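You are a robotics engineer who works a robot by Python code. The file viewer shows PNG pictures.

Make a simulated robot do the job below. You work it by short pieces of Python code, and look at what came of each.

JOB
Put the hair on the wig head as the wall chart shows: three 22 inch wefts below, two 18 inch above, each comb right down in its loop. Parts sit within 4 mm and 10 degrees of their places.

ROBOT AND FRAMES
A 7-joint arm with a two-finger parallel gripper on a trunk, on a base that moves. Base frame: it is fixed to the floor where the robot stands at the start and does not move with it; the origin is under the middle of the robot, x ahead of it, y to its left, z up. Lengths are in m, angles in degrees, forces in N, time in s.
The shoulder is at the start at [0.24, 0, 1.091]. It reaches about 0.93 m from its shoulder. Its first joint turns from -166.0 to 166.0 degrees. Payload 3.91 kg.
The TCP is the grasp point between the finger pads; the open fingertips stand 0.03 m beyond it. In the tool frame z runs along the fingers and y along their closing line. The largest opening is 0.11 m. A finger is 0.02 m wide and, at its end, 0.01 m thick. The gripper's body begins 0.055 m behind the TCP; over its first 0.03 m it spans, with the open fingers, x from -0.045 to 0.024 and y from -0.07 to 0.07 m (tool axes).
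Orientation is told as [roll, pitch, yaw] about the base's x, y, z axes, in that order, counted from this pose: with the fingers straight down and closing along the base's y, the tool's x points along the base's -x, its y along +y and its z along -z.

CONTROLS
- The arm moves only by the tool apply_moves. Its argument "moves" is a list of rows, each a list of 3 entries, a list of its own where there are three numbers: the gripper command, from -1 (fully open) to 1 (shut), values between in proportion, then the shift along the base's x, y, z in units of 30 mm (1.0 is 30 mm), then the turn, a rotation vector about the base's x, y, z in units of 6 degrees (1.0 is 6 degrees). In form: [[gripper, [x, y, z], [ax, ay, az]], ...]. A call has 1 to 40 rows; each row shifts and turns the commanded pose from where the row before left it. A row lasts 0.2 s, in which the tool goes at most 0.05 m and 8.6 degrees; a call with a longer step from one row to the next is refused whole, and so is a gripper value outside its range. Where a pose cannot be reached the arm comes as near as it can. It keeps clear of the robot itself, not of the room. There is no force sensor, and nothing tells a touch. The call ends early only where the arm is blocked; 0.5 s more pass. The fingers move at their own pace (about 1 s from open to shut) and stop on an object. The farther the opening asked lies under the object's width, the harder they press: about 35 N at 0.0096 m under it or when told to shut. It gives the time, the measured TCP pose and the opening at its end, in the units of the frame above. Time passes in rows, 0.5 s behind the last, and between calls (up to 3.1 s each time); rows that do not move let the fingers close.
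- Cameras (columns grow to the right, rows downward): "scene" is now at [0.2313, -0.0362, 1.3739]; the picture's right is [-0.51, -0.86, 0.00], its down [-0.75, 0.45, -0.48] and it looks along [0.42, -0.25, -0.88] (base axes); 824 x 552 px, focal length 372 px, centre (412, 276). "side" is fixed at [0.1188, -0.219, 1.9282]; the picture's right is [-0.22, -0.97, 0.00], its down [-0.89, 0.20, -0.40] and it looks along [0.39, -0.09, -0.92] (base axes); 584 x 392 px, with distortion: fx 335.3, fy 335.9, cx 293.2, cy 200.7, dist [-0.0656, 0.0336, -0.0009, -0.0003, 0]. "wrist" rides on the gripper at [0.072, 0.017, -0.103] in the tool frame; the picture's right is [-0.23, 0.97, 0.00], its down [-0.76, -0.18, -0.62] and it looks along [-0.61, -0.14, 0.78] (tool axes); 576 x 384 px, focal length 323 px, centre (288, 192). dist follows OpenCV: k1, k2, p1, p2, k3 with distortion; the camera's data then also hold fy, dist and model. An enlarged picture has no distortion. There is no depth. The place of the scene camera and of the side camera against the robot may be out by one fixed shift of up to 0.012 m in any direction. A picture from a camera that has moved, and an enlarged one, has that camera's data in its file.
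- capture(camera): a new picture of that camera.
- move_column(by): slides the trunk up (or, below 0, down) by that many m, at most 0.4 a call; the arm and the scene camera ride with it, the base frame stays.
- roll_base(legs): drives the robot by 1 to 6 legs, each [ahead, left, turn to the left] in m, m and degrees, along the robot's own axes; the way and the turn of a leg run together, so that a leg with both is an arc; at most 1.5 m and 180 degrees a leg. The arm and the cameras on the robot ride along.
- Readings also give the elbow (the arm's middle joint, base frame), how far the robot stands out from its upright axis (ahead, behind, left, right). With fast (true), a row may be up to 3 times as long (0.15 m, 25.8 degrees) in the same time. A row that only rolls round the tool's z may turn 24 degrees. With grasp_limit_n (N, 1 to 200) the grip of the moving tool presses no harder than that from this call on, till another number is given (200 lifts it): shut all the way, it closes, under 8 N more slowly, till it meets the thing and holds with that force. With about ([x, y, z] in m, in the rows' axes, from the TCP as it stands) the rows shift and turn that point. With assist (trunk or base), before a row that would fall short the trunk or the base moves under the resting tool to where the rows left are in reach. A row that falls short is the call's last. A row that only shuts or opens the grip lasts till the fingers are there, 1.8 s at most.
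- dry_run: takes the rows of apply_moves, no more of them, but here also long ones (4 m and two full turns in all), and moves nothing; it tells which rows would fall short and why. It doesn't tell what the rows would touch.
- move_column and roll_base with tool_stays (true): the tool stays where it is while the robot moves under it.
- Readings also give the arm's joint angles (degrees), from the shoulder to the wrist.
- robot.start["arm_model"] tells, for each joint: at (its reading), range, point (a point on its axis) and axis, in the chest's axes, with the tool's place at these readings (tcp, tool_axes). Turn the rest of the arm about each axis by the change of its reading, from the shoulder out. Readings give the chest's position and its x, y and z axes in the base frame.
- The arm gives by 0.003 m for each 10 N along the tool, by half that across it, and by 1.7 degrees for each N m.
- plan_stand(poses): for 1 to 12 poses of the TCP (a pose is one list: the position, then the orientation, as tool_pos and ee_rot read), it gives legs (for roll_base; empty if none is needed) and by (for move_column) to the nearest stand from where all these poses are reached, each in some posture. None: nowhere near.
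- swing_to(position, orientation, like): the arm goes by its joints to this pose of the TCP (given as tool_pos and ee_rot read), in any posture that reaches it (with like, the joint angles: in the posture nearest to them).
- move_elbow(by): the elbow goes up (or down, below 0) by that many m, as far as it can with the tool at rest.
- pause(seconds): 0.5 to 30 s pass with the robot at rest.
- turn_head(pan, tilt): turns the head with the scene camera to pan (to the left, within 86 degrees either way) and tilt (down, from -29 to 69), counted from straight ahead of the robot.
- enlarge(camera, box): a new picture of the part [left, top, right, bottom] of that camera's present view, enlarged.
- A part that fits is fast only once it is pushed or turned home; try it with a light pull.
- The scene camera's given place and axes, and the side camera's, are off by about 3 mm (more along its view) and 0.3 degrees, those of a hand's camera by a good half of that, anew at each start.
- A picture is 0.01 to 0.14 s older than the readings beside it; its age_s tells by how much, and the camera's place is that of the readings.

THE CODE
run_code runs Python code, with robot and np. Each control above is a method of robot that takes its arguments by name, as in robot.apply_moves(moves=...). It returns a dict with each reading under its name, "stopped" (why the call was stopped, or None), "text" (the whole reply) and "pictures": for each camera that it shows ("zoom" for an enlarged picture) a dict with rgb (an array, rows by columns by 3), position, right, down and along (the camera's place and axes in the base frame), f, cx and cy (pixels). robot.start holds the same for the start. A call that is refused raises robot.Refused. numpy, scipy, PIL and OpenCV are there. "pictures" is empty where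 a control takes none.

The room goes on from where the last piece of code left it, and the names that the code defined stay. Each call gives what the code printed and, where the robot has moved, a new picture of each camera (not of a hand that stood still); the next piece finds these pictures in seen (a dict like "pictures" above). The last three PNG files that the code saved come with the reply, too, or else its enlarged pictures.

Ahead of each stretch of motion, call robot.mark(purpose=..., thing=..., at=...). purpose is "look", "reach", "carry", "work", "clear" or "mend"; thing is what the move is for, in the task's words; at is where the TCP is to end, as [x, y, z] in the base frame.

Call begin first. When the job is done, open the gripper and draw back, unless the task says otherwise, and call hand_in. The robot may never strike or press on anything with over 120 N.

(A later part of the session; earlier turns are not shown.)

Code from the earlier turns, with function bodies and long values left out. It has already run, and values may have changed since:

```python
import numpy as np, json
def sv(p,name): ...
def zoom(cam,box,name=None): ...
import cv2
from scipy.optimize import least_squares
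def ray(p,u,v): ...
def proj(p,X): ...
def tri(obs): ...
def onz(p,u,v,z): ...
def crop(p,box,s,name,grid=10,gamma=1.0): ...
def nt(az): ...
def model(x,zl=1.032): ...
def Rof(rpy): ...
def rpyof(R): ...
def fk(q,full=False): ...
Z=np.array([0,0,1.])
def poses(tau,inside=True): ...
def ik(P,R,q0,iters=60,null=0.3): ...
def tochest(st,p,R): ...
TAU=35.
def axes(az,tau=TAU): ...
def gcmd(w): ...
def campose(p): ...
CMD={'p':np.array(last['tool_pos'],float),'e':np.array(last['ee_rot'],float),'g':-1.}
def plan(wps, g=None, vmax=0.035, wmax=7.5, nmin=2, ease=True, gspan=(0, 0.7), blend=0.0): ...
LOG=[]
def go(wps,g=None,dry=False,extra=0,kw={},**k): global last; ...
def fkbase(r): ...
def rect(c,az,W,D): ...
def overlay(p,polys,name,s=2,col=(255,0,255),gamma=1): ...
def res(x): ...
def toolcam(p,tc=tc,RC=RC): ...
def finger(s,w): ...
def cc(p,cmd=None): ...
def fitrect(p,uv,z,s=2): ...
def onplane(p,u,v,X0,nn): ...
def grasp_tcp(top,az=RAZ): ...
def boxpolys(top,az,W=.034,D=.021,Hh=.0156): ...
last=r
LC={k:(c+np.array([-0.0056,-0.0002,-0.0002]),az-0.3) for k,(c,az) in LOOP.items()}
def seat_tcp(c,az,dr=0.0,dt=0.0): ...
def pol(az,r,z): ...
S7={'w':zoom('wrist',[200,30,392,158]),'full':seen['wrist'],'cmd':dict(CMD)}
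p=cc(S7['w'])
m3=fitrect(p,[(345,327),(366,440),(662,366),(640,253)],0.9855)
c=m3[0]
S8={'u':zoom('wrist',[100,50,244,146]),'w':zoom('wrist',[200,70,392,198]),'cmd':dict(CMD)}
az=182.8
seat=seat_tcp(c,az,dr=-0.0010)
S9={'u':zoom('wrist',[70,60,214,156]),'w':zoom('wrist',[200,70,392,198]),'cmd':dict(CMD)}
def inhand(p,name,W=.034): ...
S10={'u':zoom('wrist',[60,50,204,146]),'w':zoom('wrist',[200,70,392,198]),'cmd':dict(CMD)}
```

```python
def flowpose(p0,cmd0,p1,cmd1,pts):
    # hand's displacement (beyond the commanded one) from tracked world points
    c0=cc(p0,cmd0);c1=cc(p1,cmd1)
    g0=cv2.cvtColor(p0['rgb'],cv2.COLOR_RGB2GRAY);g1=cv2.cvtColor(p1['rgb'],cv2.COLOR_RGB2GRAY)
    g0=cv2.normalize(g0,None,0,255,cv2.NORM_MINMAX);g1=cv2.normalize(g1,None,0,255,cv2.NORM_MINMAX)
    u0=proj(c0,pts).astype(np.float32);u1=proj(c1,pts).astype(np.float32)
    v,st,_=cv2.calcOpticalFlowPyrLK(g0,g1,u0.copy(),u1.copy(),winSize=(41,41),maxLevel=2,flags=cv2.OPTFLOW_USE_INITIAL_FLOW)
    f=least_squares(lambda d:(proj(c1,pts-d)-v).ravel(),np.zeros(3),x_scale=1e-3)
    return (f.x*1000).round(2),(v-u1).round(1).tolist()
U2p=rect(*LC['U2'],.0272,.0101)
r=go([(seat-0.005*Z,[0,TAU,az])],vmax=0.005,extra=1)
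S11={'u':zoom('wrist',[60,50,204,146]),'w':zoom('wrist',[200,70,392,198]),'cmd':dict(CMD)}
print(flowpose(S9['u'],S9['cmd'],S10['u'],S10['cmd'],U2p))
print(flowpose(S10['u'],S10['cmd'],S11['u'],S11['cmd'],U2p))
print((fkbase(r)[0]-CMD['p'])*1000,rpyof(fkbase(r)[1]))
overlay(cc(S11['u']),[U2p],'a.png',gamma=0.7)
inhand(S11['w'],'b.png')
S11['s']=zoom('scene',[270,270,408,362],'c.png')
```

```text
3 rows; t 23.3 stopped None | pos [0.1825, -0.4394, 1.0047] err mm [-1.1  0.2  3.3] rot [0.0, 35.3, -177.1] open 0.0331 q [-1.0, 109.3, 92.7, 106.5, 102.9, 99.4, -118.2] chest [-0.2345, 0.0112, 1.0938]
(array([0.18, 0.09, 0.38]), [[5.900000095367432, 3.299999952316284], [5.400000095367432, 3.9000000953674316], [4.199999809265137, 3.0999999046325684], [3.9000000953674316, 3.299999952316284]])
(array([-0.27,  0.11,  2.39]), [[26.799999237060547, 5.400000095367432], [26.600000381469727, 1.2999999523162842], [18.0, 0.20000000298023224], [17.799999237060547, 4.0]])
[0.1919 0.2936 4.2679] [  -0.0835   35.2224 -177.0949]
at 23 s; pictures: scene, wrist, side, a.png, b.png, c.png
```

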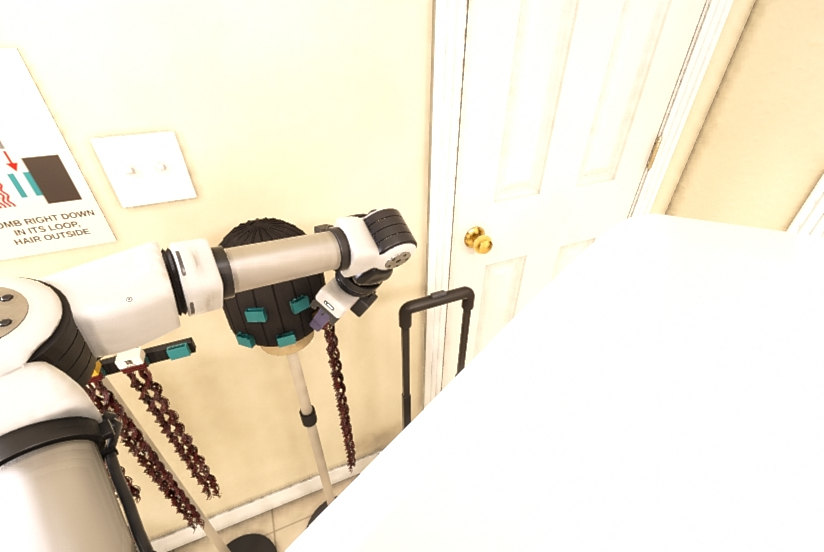

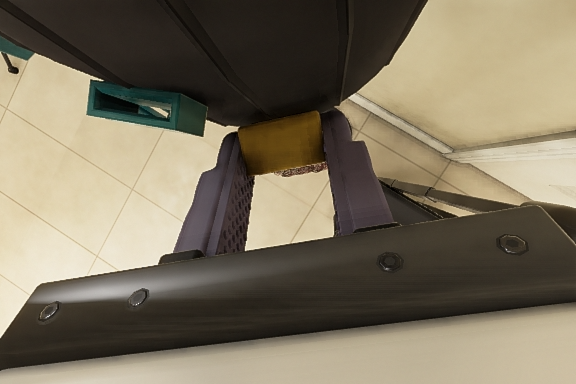

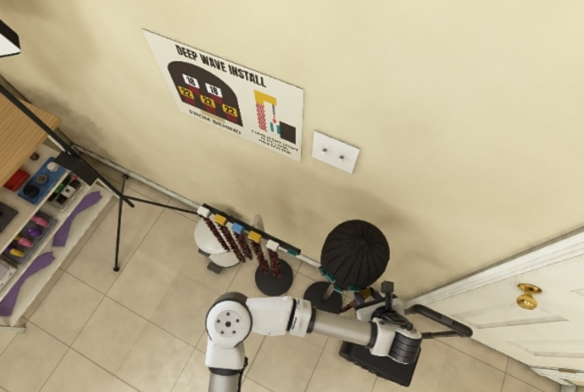

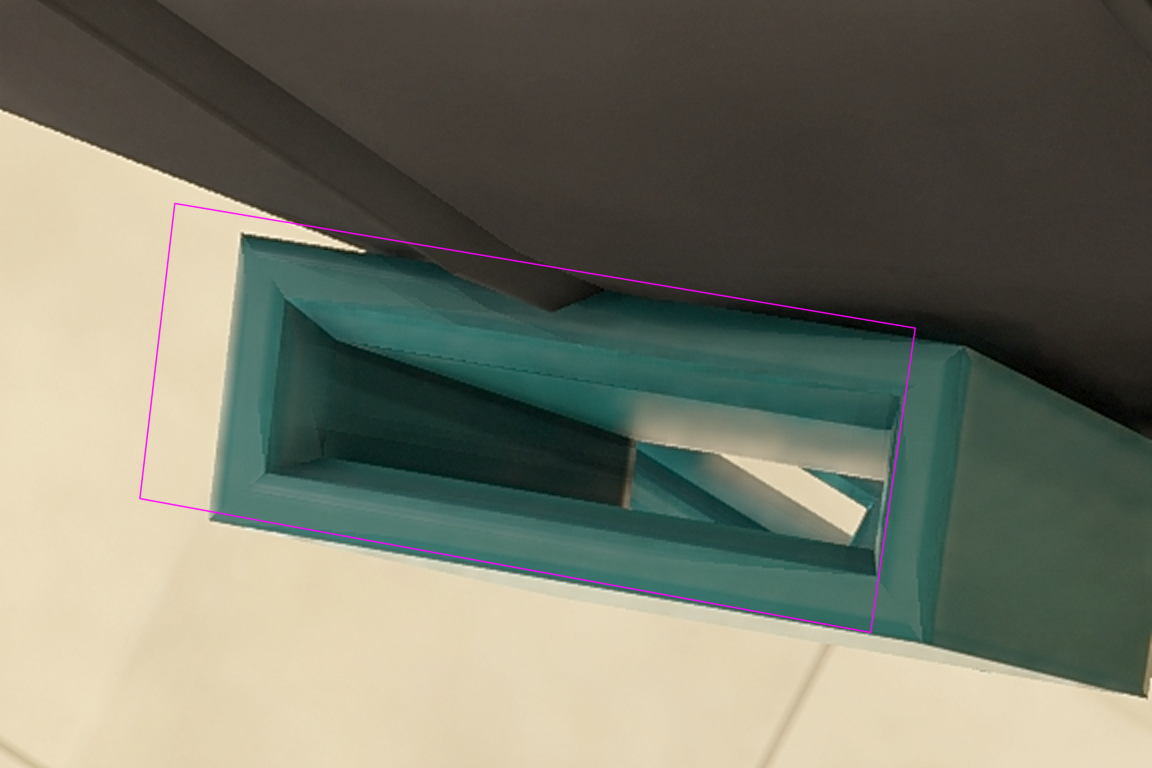

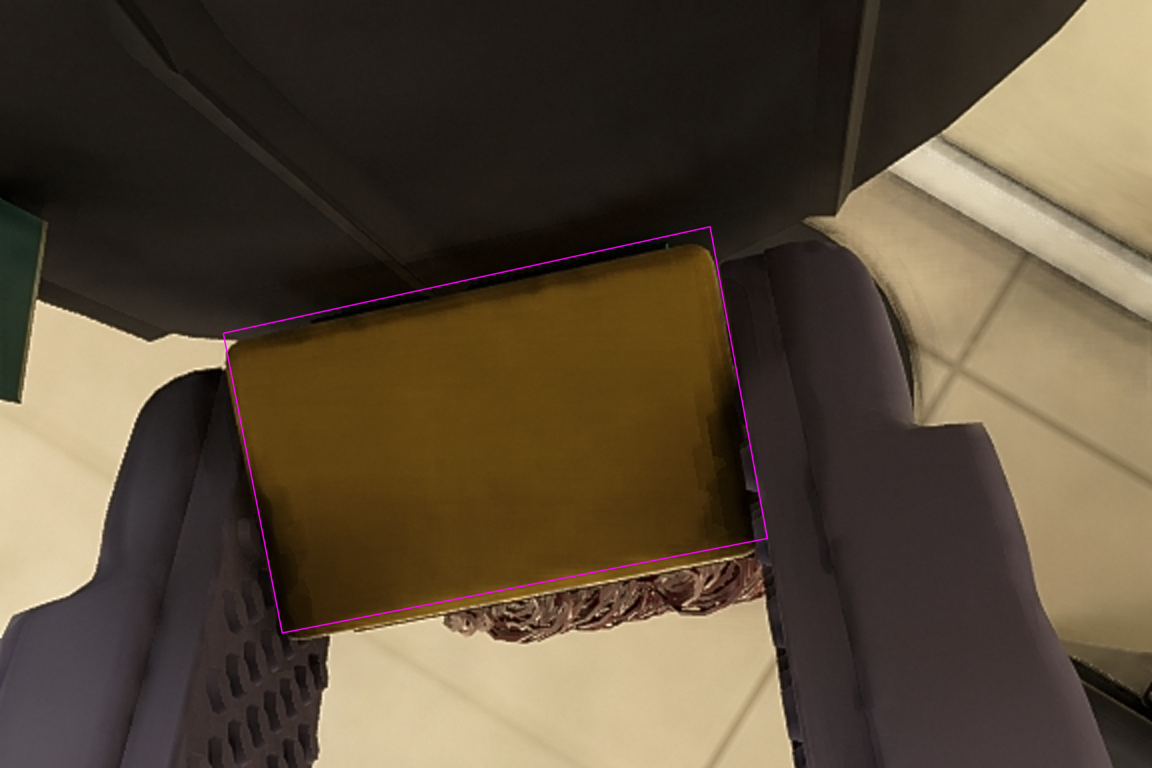

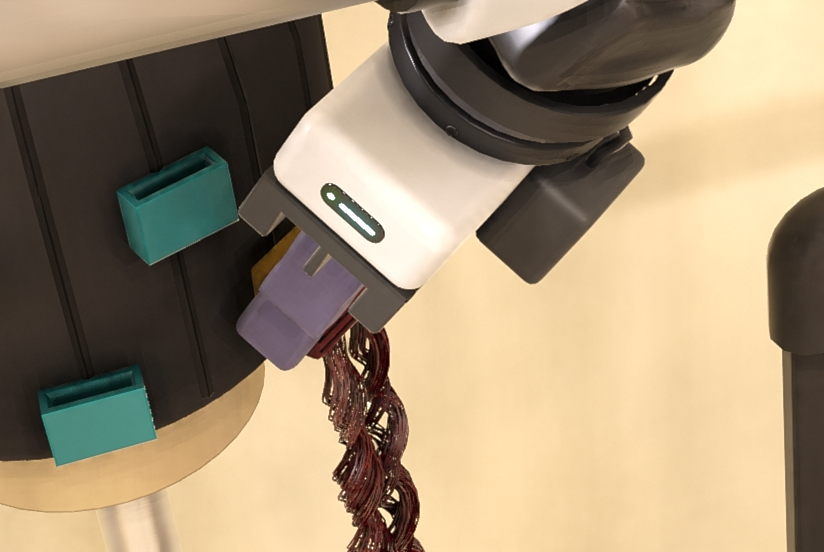

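```python
robot.mark(purpose='work',thing='22 inch weft: light pull to check the fit',at=seat.tolist())
r=go([(seat+0.0*Z,[0,TAU,az])],vmax=0.005,extra=1)
S12={'u':zoom('wrist',[60,50,204,146]),'w':zoom('wrist',[200,70,392,198]),'cmd':dict(CMD)}
print(flowpose(S9['u'],S9['cmd'],S12['u'],S12['cmd'],U2p))
print(flowpose(S10['u'],S10['cmd'],S12['u'],S12['cmd'],U2p))
print((fkbase(r)[0]-CMD['p'])*1000,rpyof(fkbase(r)[1]))
inhand(S12['w'],'b.png')
```

```text
3 rows; t 24.0 stopped None | pos [0.1822, -0.4391, 1.0066] err mm [-1.4  0.5  0.2] rot [-0.1, 34.7, -177.2] open 0.0331 q [-1.1, 109.4, 92.4, 106.3, 102.5, 99.4, -117.9] chest [-0.2341, 0.0108, 1.0935]
(array([ 0.43, -0.23, -1.23]), [[-13.399999618530273, 0.800000011920929], [-14.699999809265137, 4.400000095367432], [-10.800000190734863, 5.099999904632568], [-10.399999618530273, 3.0]])
(array([ 0.28, -0.27, -1.71]), [[-19.700000762939453, -2.5], [-20.200000762939453, 0.6000000238418579], [-14.699999809265137, 2.0], [-14.199999809265137, -0.30000001192092896]])
[ 0.6083 -0.2129  0.7108] [  -0.1127   34.8683 -177.1203]
at 24 s; pictures: scene, wrist, side, b.png
```

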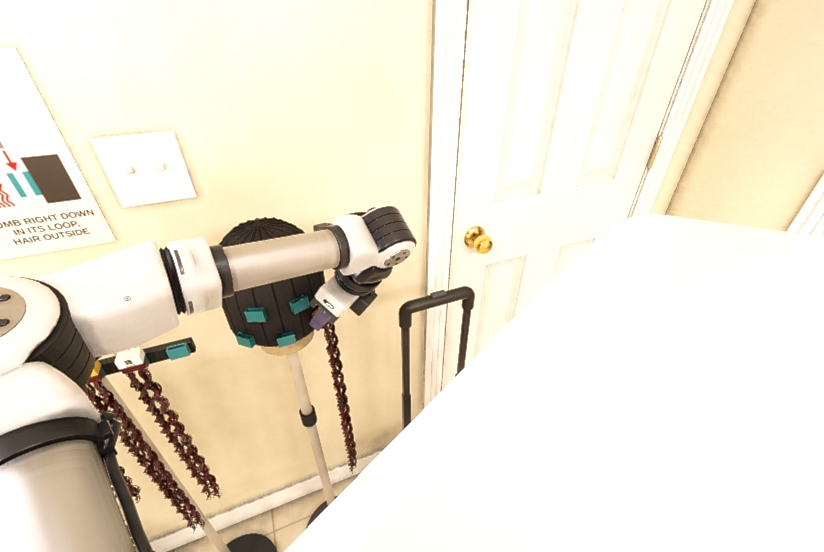

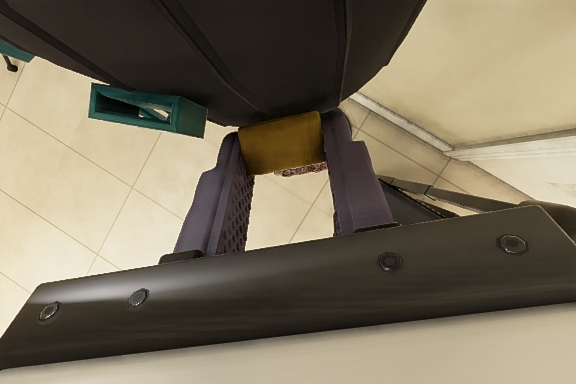

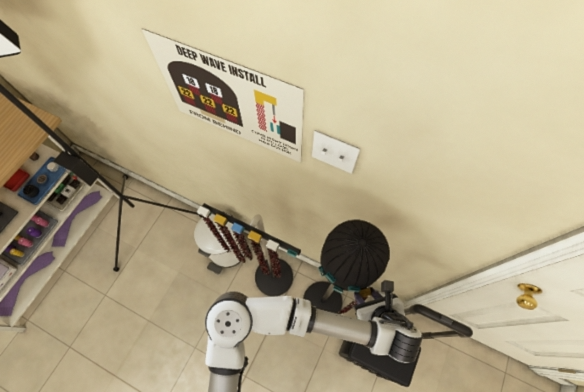

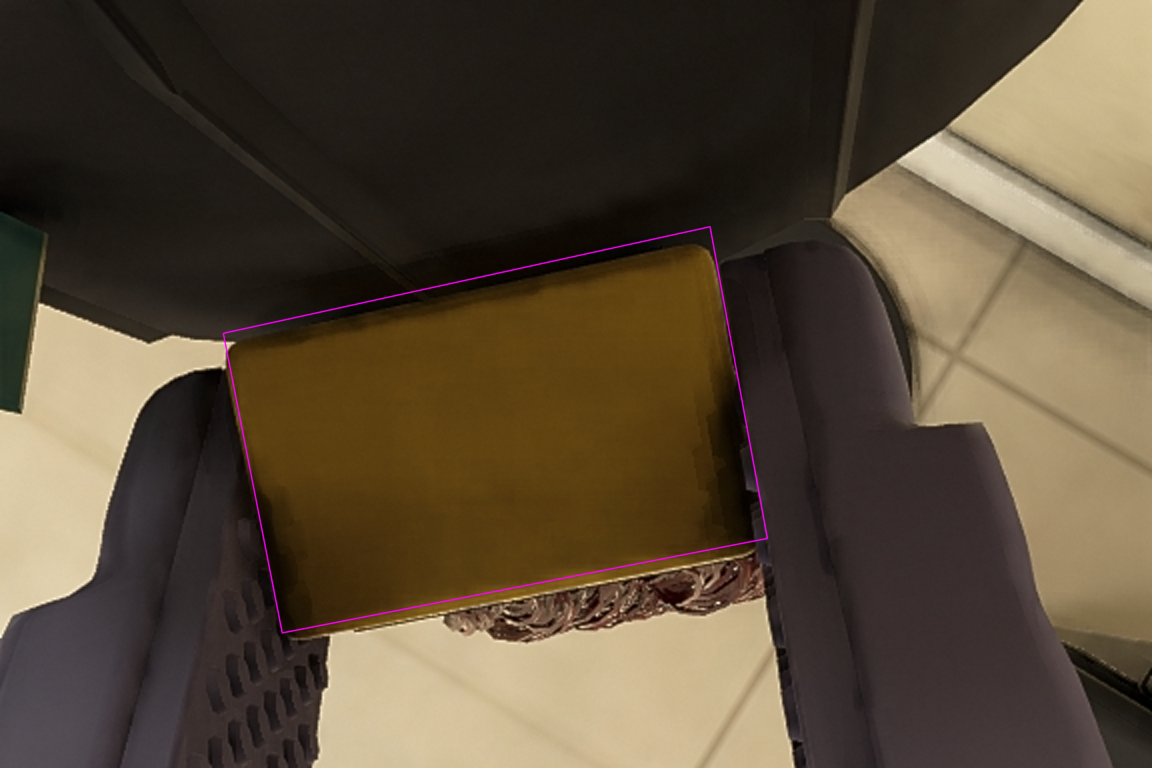

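```python
def release(seat,az,w=0.05):
    global last
    d=seat-0.0015*Z-CMD['p']
    r=robot.apply_moves(moves=[[1,(d/0.03).tolist(),[0,0,0]],[gcmd(w),[0,0,0],[0,0,0]]]);last=r
    CMD.update(p=CMD['p']+d,g=gcmd(w));print('open',r['opening'],r['stopped'])
N,T,a,n=axes(az)
robot.mark(purpose='clear',thing='22 inch weft',at=(seat-0.045*a).tolist())
release(seat,az)
S13={'w':zoom('wrist',[200,70,392,198]),'cmd':dict(CMD)};inhand(S13['w'],'a.png')
TC={'W3':np.array([0.4208,-0.1754,1.0045])}
RAZ=141.2
Nr,Tr,ar,nr=axes(RAZ)
pre=grasp_tcp(TC['W3'],RAZ)-0.04*ar
if last['opening']>0.045:
    robot.mark(purpose='reach',thing='second 22 inch weft',at=grasp_tcp(TC['W3'],RAZ).tolist())
    r=go([(seat-0.055*a,[0,TAU,az]),(pol(140,0.2,1.055),[0,TAU,160]),(pre,[0,TAU,RAZ])],vmax=0.035,blend=0.04,extra=1)
    S14={'w':zoom('wrist',[200,50,392,178]),'cmd':dict(CMD)}
    overlay(cc(S14['w']),[rect(TC['W3'],RAZ,.034,.021)],'b.png')
    S14['s']=zoom('scene',[230,270,368,362],'c.png')
```

```text
open 0.0504 None
18 rows; t 29.7 stopped None | pos [0.3926, -0.1532, 1.0428] err mm [ 1.4 -1.6  0.6] rot [0.0, 34.9, 140.9] open 0.0504 q [-58.6, 92.4, 73.4, 112.3, 97.4, 73.4, -28.2] chest [-0.2346, 0.0114, 1.091]
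at 30 s; pictures: scene, wrist, side, a.png, b.png, c.png
```

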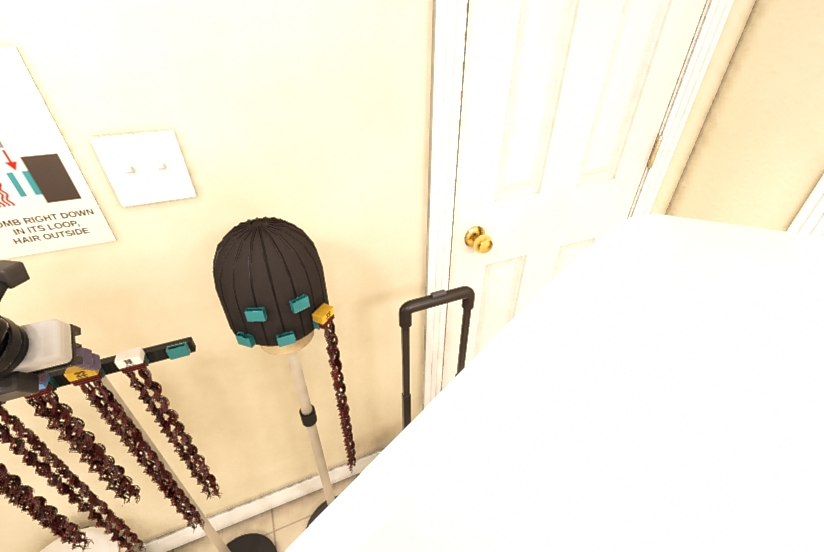

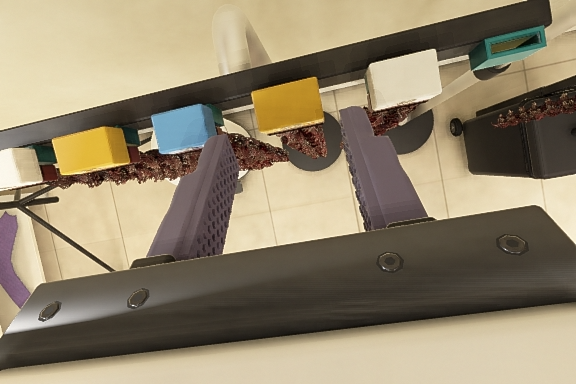

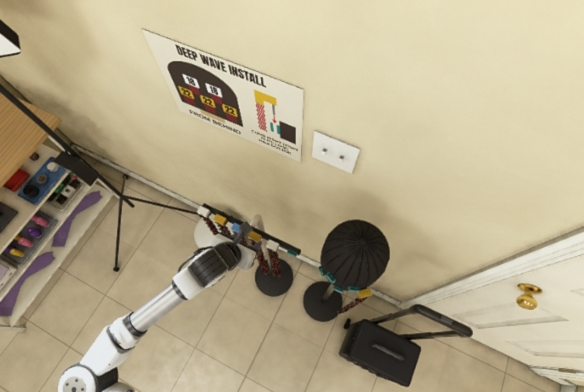

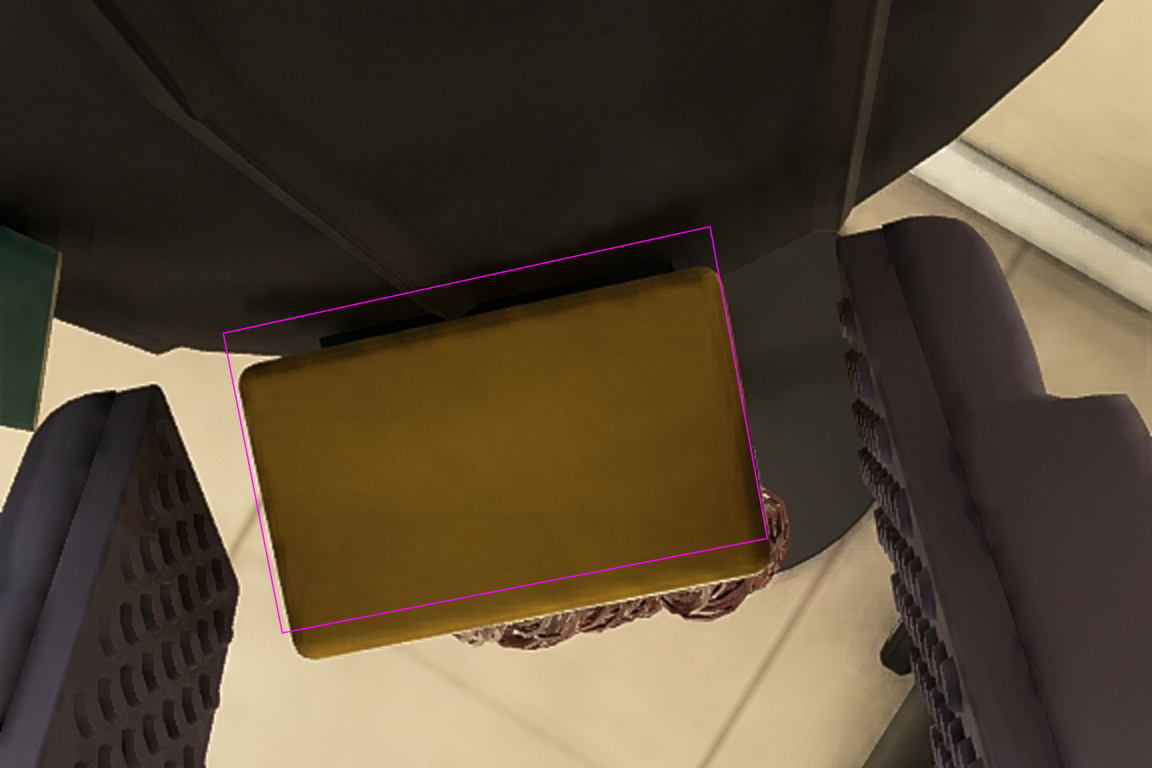

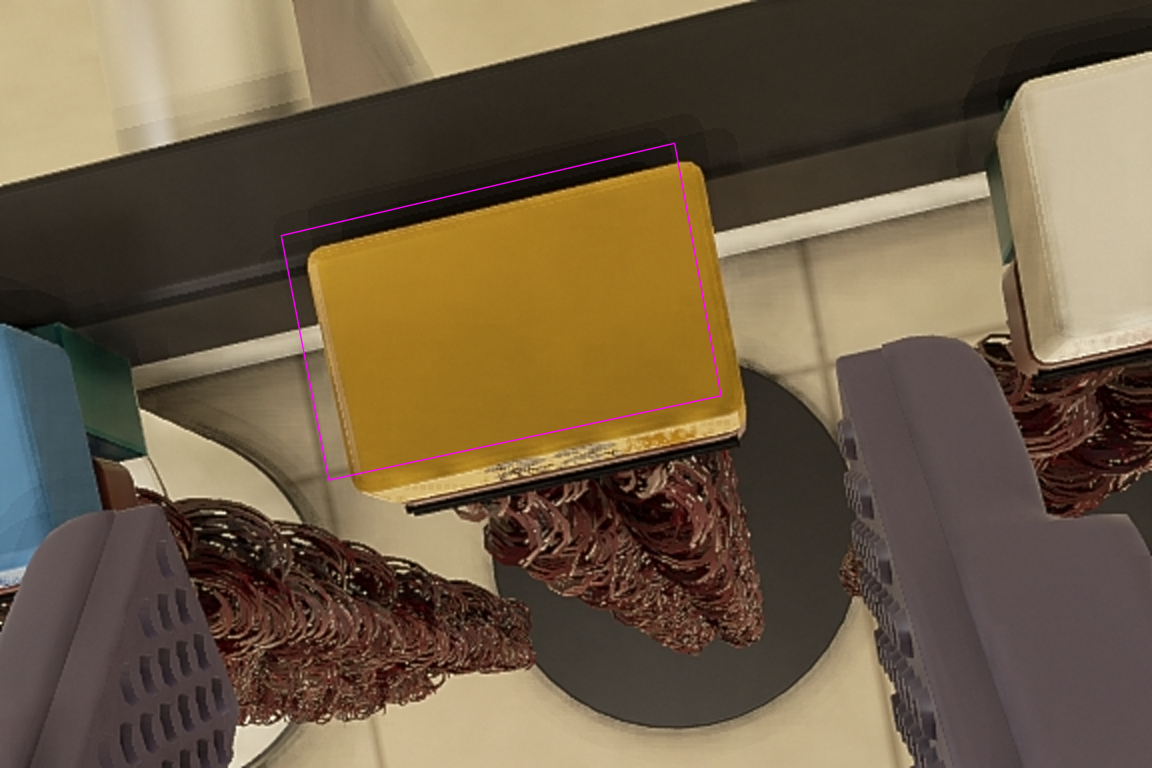

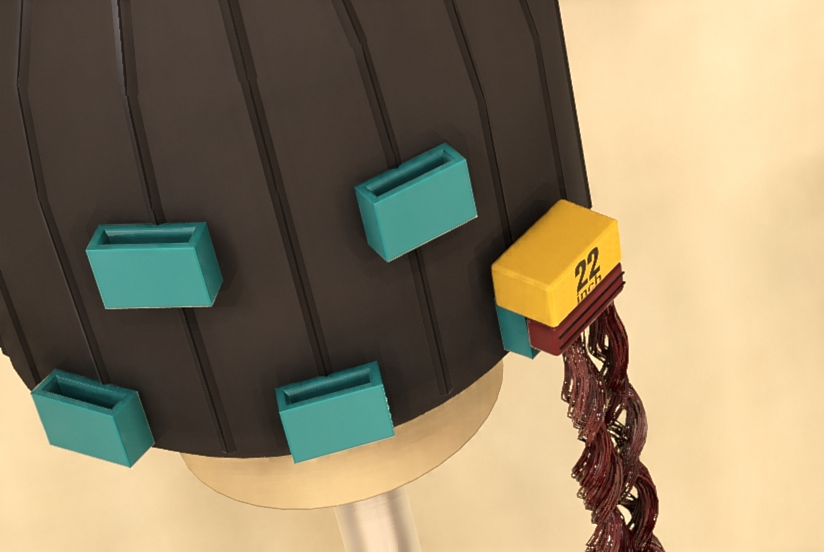

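```python
m=fitrect(cc(S14['w']),[(306,251),(353,494),(745,408),(699,158)],1.0045);print(m)
top=m[0];G=grasp_tcp(top,RAZ)
r=go([(G,[0,TAU,RAZ])],vmax=0.015,extra=1)
S15={'w':zoom('wrist',[200,70,392,198]),'cmd':dict(CMD)};inhand(S15['w'],'a.png')
```

```text
(array([ 0.4184, -0.1758,  1.0045]), np.float64(141.4504594819206), np.float64(0.033893535836965485), np.float64(0.020816209067359377))
5 rows; t 31.0 stopped None | pos [0.4074, -0.1665, 1.0104] err mm [ 0.7 -0.1  1. ] rot [-0.1, 34.9, 140.9] open 0.0504 q [-56.1, 90.4, 77.2, 110.4, 101.3, 70.9, -28.7] chest [-0.2347, 0.0114, 1.091]
at 31 s; pictures: scene, wrist, side, a.png
```

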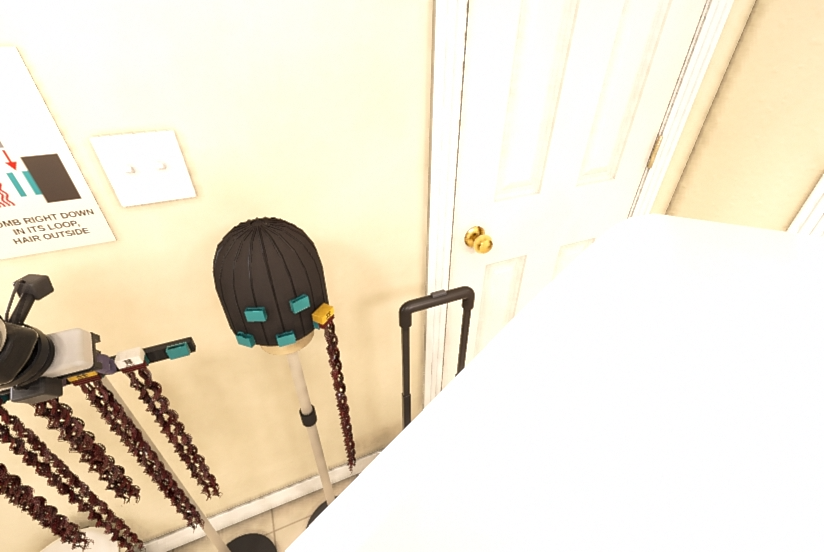

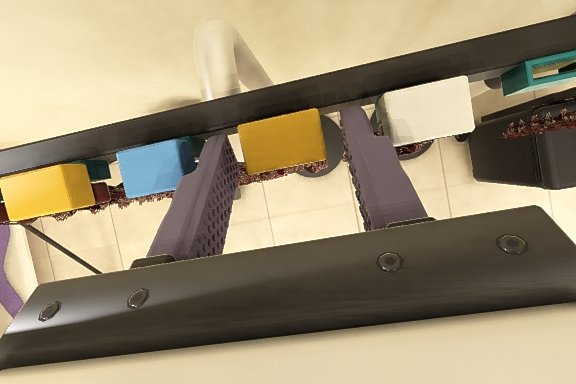

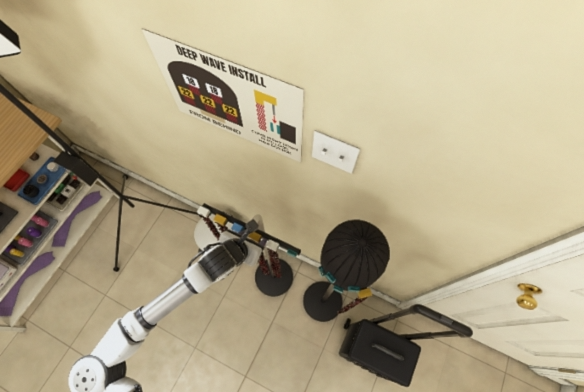

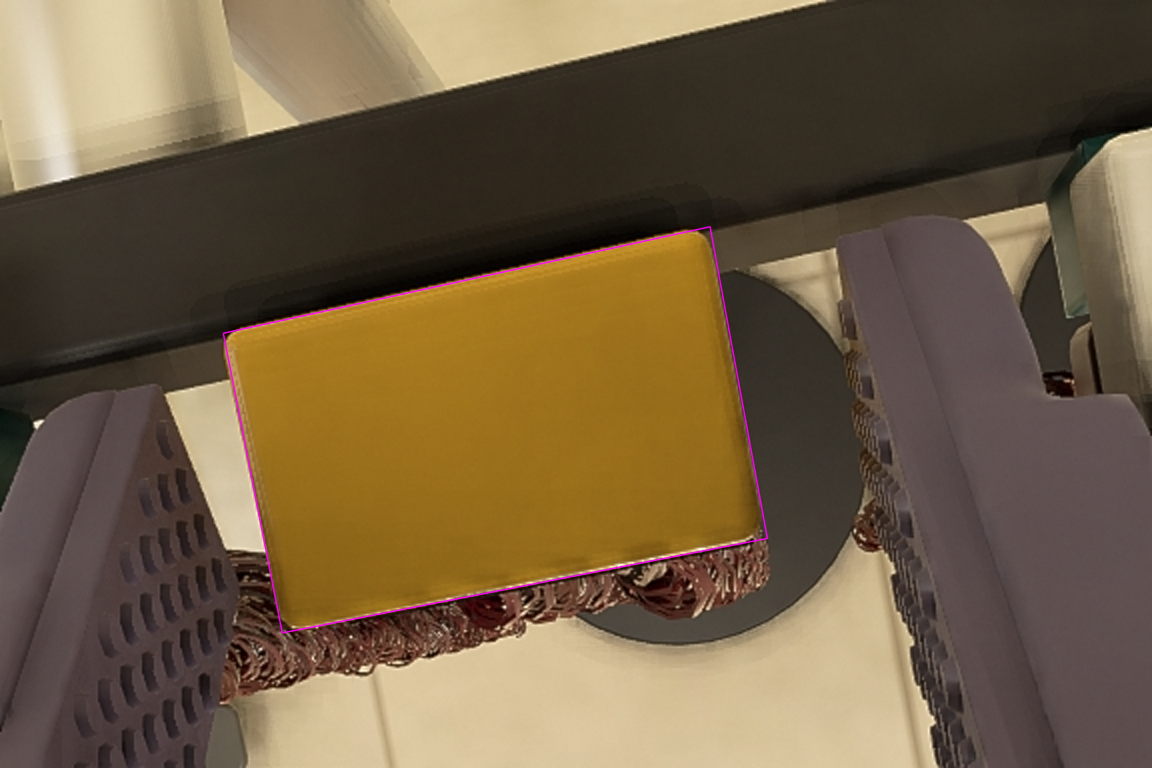

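```python
def grip():
    global last
    r=robot.apply_moves(moves=[[1,[0,0,0],[0,0,0]]]);last=r;CMD['g']=1.
    print('grip',r['opening'],r['stopped']);return r['opening']
w=grip()
S16={'w':zoom('wrist',[200,70,392,198]),'cmd':dict(CMD)};inhand(S16['w'],'a.png')
if 0.030<w<0.036:
    c,az=LC['L2'];az+=0.7;N,T=nt(az)
    so=seat_tcp(c,az)+0.026*Z+0.026*N
    robot.mark(purpose='carry',thing='second 22 inch weft',at=seat_tcp(c,az).tolist())
    def liftrows(G,h=0.03):
        rows,end,g=plan([(G+h*Z,CMD['e'])],vmax=0.012,ease=False);return rows
    def carry(G,wps,h=0.03,**k):
        # straight lift, then a blended path
        global last
        e=CMD['e'].copy()
        up=[[1,[0,0,d/0.03],[0,0,0]] for d in np.array([.004,.008,.009,.009])*h/0.03]
        save=dict(CMD);CMD['p']=G+h*Z
        rows,end,g1=plan(wps,**k);rows=up+rows+[[1,[0,0,0],[0,0,0]]]
        d=robot.dry_run(moves=rows)['text']
        if 'every row is in reach' not in d: CMD.update(save);print(d);return None
        r=robot.apply_moves(moves=rows);last=r;CMD.update(p=end[:3].copy(),e=end[3:].copy());LOG.append((dict(CMD),r))
        print(len(rows),'rows; t',r['clock'],r['stopped'],r['tool_pos'],((np.array(r['tool_pos'])-CMD['p'])*1000).round(1),r['ee_rot'],r['opening'],r['joint angles'],r['chest position']);return r
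    r=carry(G,[(G+0.038*Z+0.002*Nr,[0,TAU,RAZ]),(G+0.04*Z+0.06*Nr+0.01*Tr,[0,TAU,RAZ]),(pol(128,0.175,1.04),[0,TAU,az]),(so,[0,TAU,az])],vmax=0.028,blend=0.03)
    S17={'w':zoom('wrist',[200,30,392,158]),'h':zoom('wrist',[200,70,392,198]),'ul':zoom('wrist',[110,10,254,106]),'ur':zoom('wrist',[320,0,464,96]),'cmd':dict(CMD)}
    overlay(cc(S17['w']),[rect(c,az,.0272,.0101)],'b.png',gamma=0.7);inhand(S17['h'],'c.png')
```

```text
grip 0.033 None
20 rows; t 36.1 None [0.1888, -0.3433, 1.0331] [-0.   0.6  0.7] [0.0, 35.0, 141.0] 0.033 [-31.5, 102.7, 76.6, 130.3, 105.5, 82.1, -75.2] [-0.2349, 0.0113, 1.0924]
at 36 s; pictures: scene, wrist, side, a.png, b.png, c.png
```

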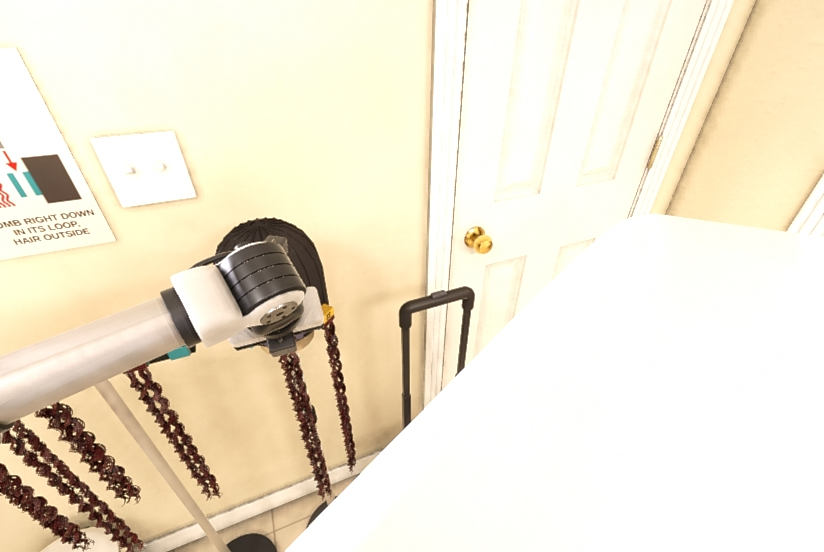

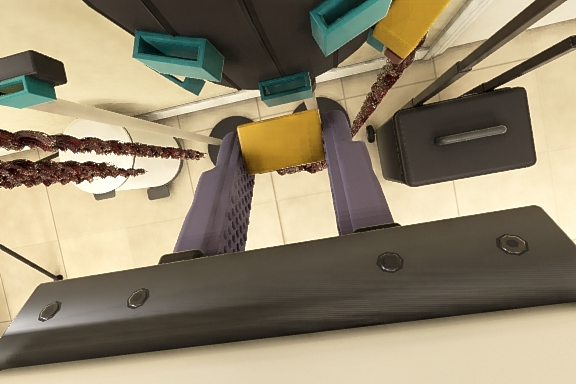

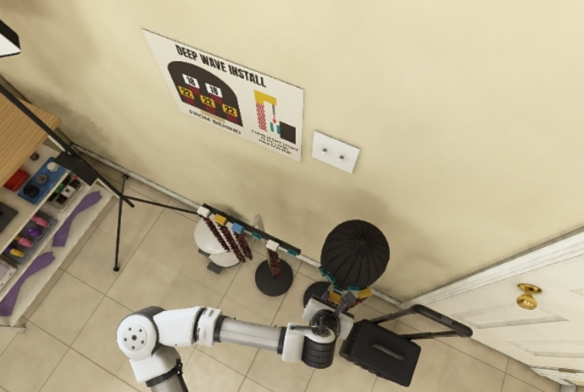

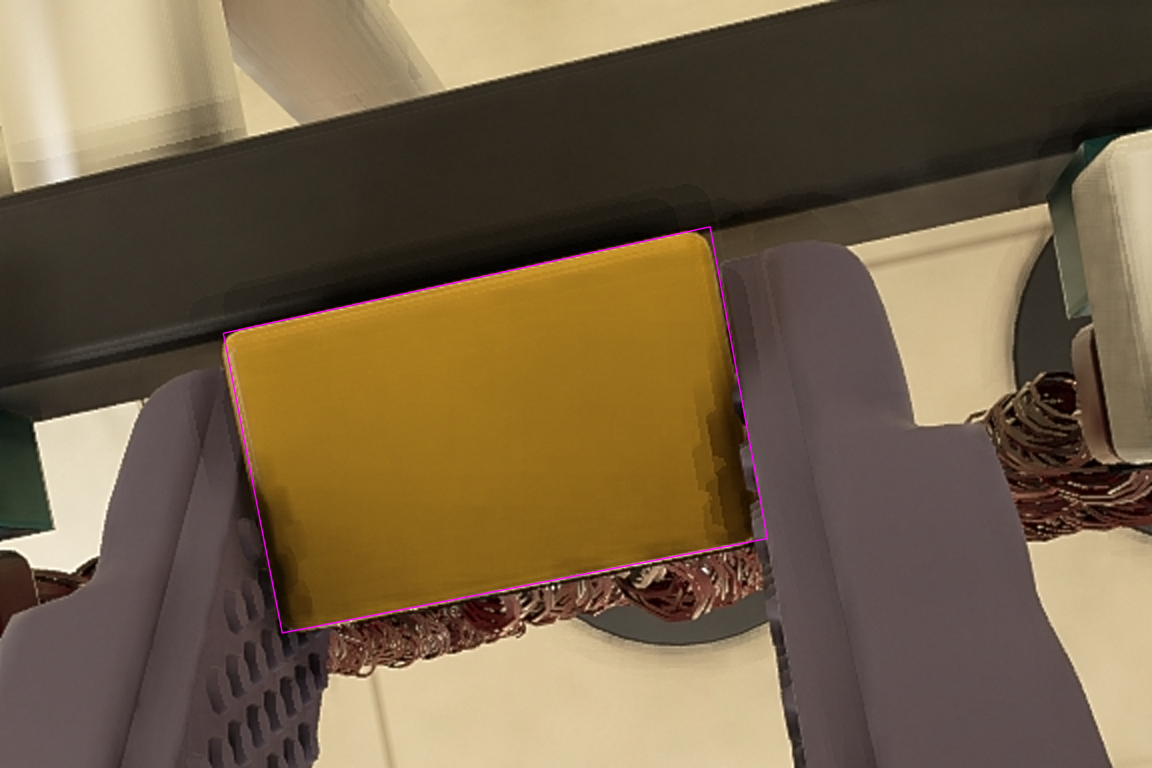

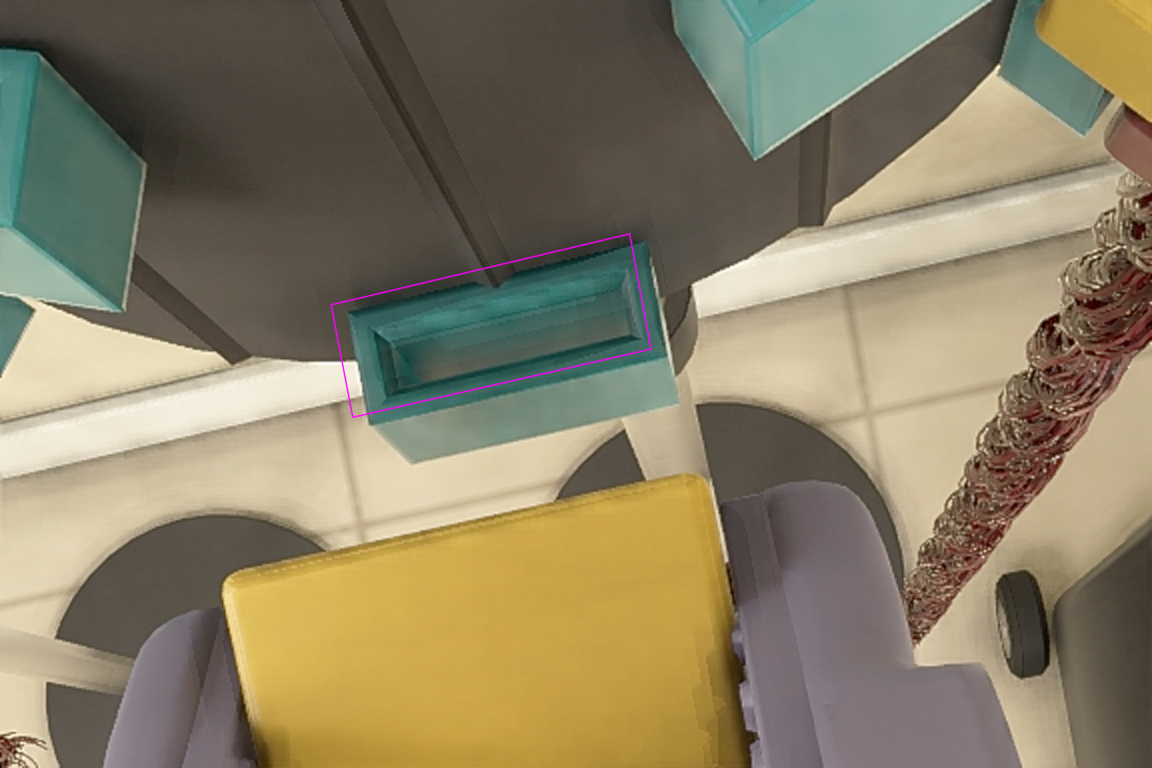

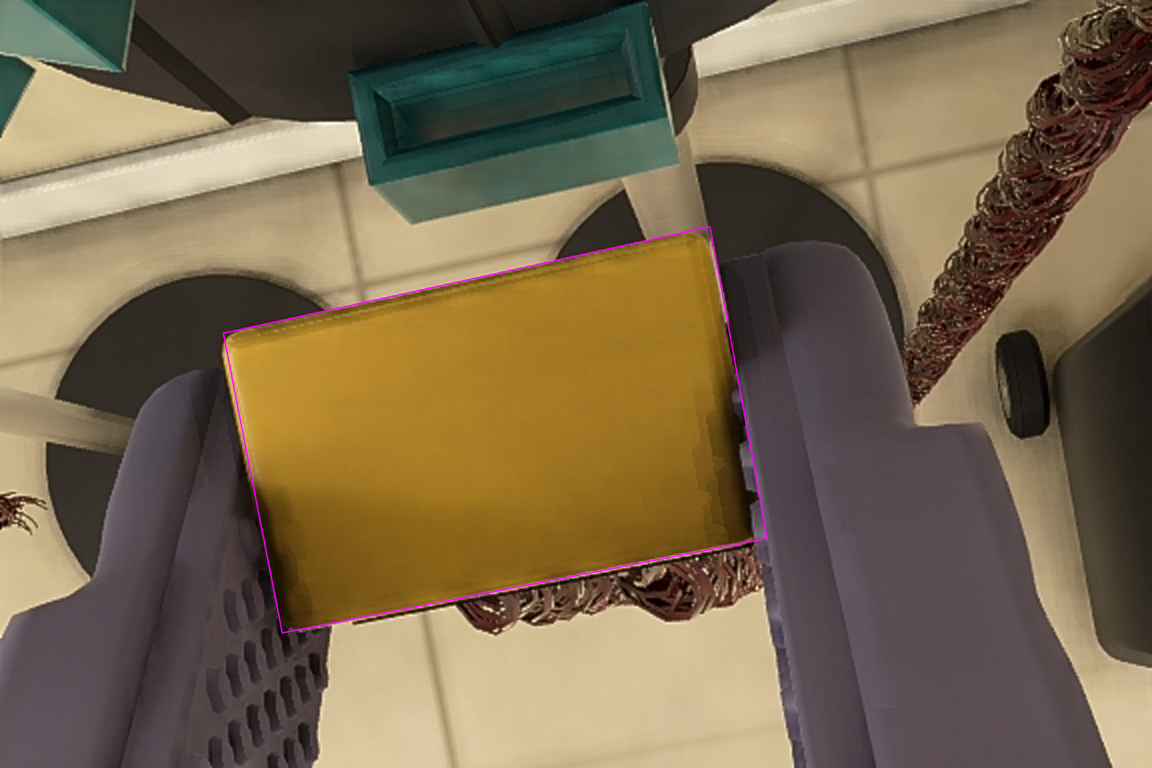

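```python
m=fitrect(cc(S17['w']),[(348,312),(369,424),(666,356),(647,241)],0.9855);print(m)
c,az=m[0],141.5
seat=seat_tcp(c,az,dr=-0.0001)
def over_and_in(seat,az,lift=0.025,half=0.009):
    global last
    save=dict(CMD)
    r1,end,_=plan([(seat+lift*Z,[0,TAU,az])],vmax=0.012)
    CMD.update(p=end[:3].copy(),e=end[3:].copy())
    r2,end,_=plan([(seat+half*Z,[0,TAU,az])],vmax=0.005)
    rows=r1+[[1,[0,0,0],[0,0,0]]]+r2
    d=robot.dry_run(moves=rows)['text']
    if 'every row is in reach' not in d: CMD.update(save);print(d);return None
    r=robot.apply_moves(moves=rows);last=r;CMD.update(p=end[:3].copy(),e=end[3:].copy());LOG.append((dict(CMD),r))
    print(len(rows),'rows; t',r['clock'],r['stopped'],r['tool_pos'],((np.array(r['tool_pos'])-CMD['p'])*1000).round(1),r['ee_rot'],r['opening'],r['chest position']);return r
dl=c-LC['L2'][0]
U1p=rect(LC['U1'][0]+dl,LC['U1'][1]+.8,.0272,.0101)
overlay(cc(S17['ul']),[U1p],'a.png',gamma=0.7)
r=over_and_in(seat,az)
S18={'u':zoom('wrist',[60,50,204,146]),'w':zoom('wrist',[200,70,392,198]),'cmd':dict(CMD)}
overlay(cc(S18['u']),[U1p],'b.png',gamma=0.7);inhand(S18['w'],'c.png')
print(flowpose(S17['ul'],S17['cmd'],S18['u'],S18['cmd'],U1p))
```

```text
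(array([ 0.2257, -0.3753,  0.9855]), np.float64(141.24599096375897), np.float64(0.02711157656727463), np.float64(0.010035793171203441))
11 rows; t 38.6 None [0.2085, -0.3592, 1.0157] [1.  1.6 0.3] [-0.1, 34.9, 141.4] 0.033 [-0.2349, 0.0113, 1.0924]
(array([ 12.33,   5.12, -23.08]), [[-30.200000762939453, -30.200000762939453], [-95.19999694824219, 5.300000190734863], [95.0, 4.699999809265137], [2.299999952316284, -0.5]])
at 39 s; pictures: scene, wrist, side, a.png, b.png, c.png
```

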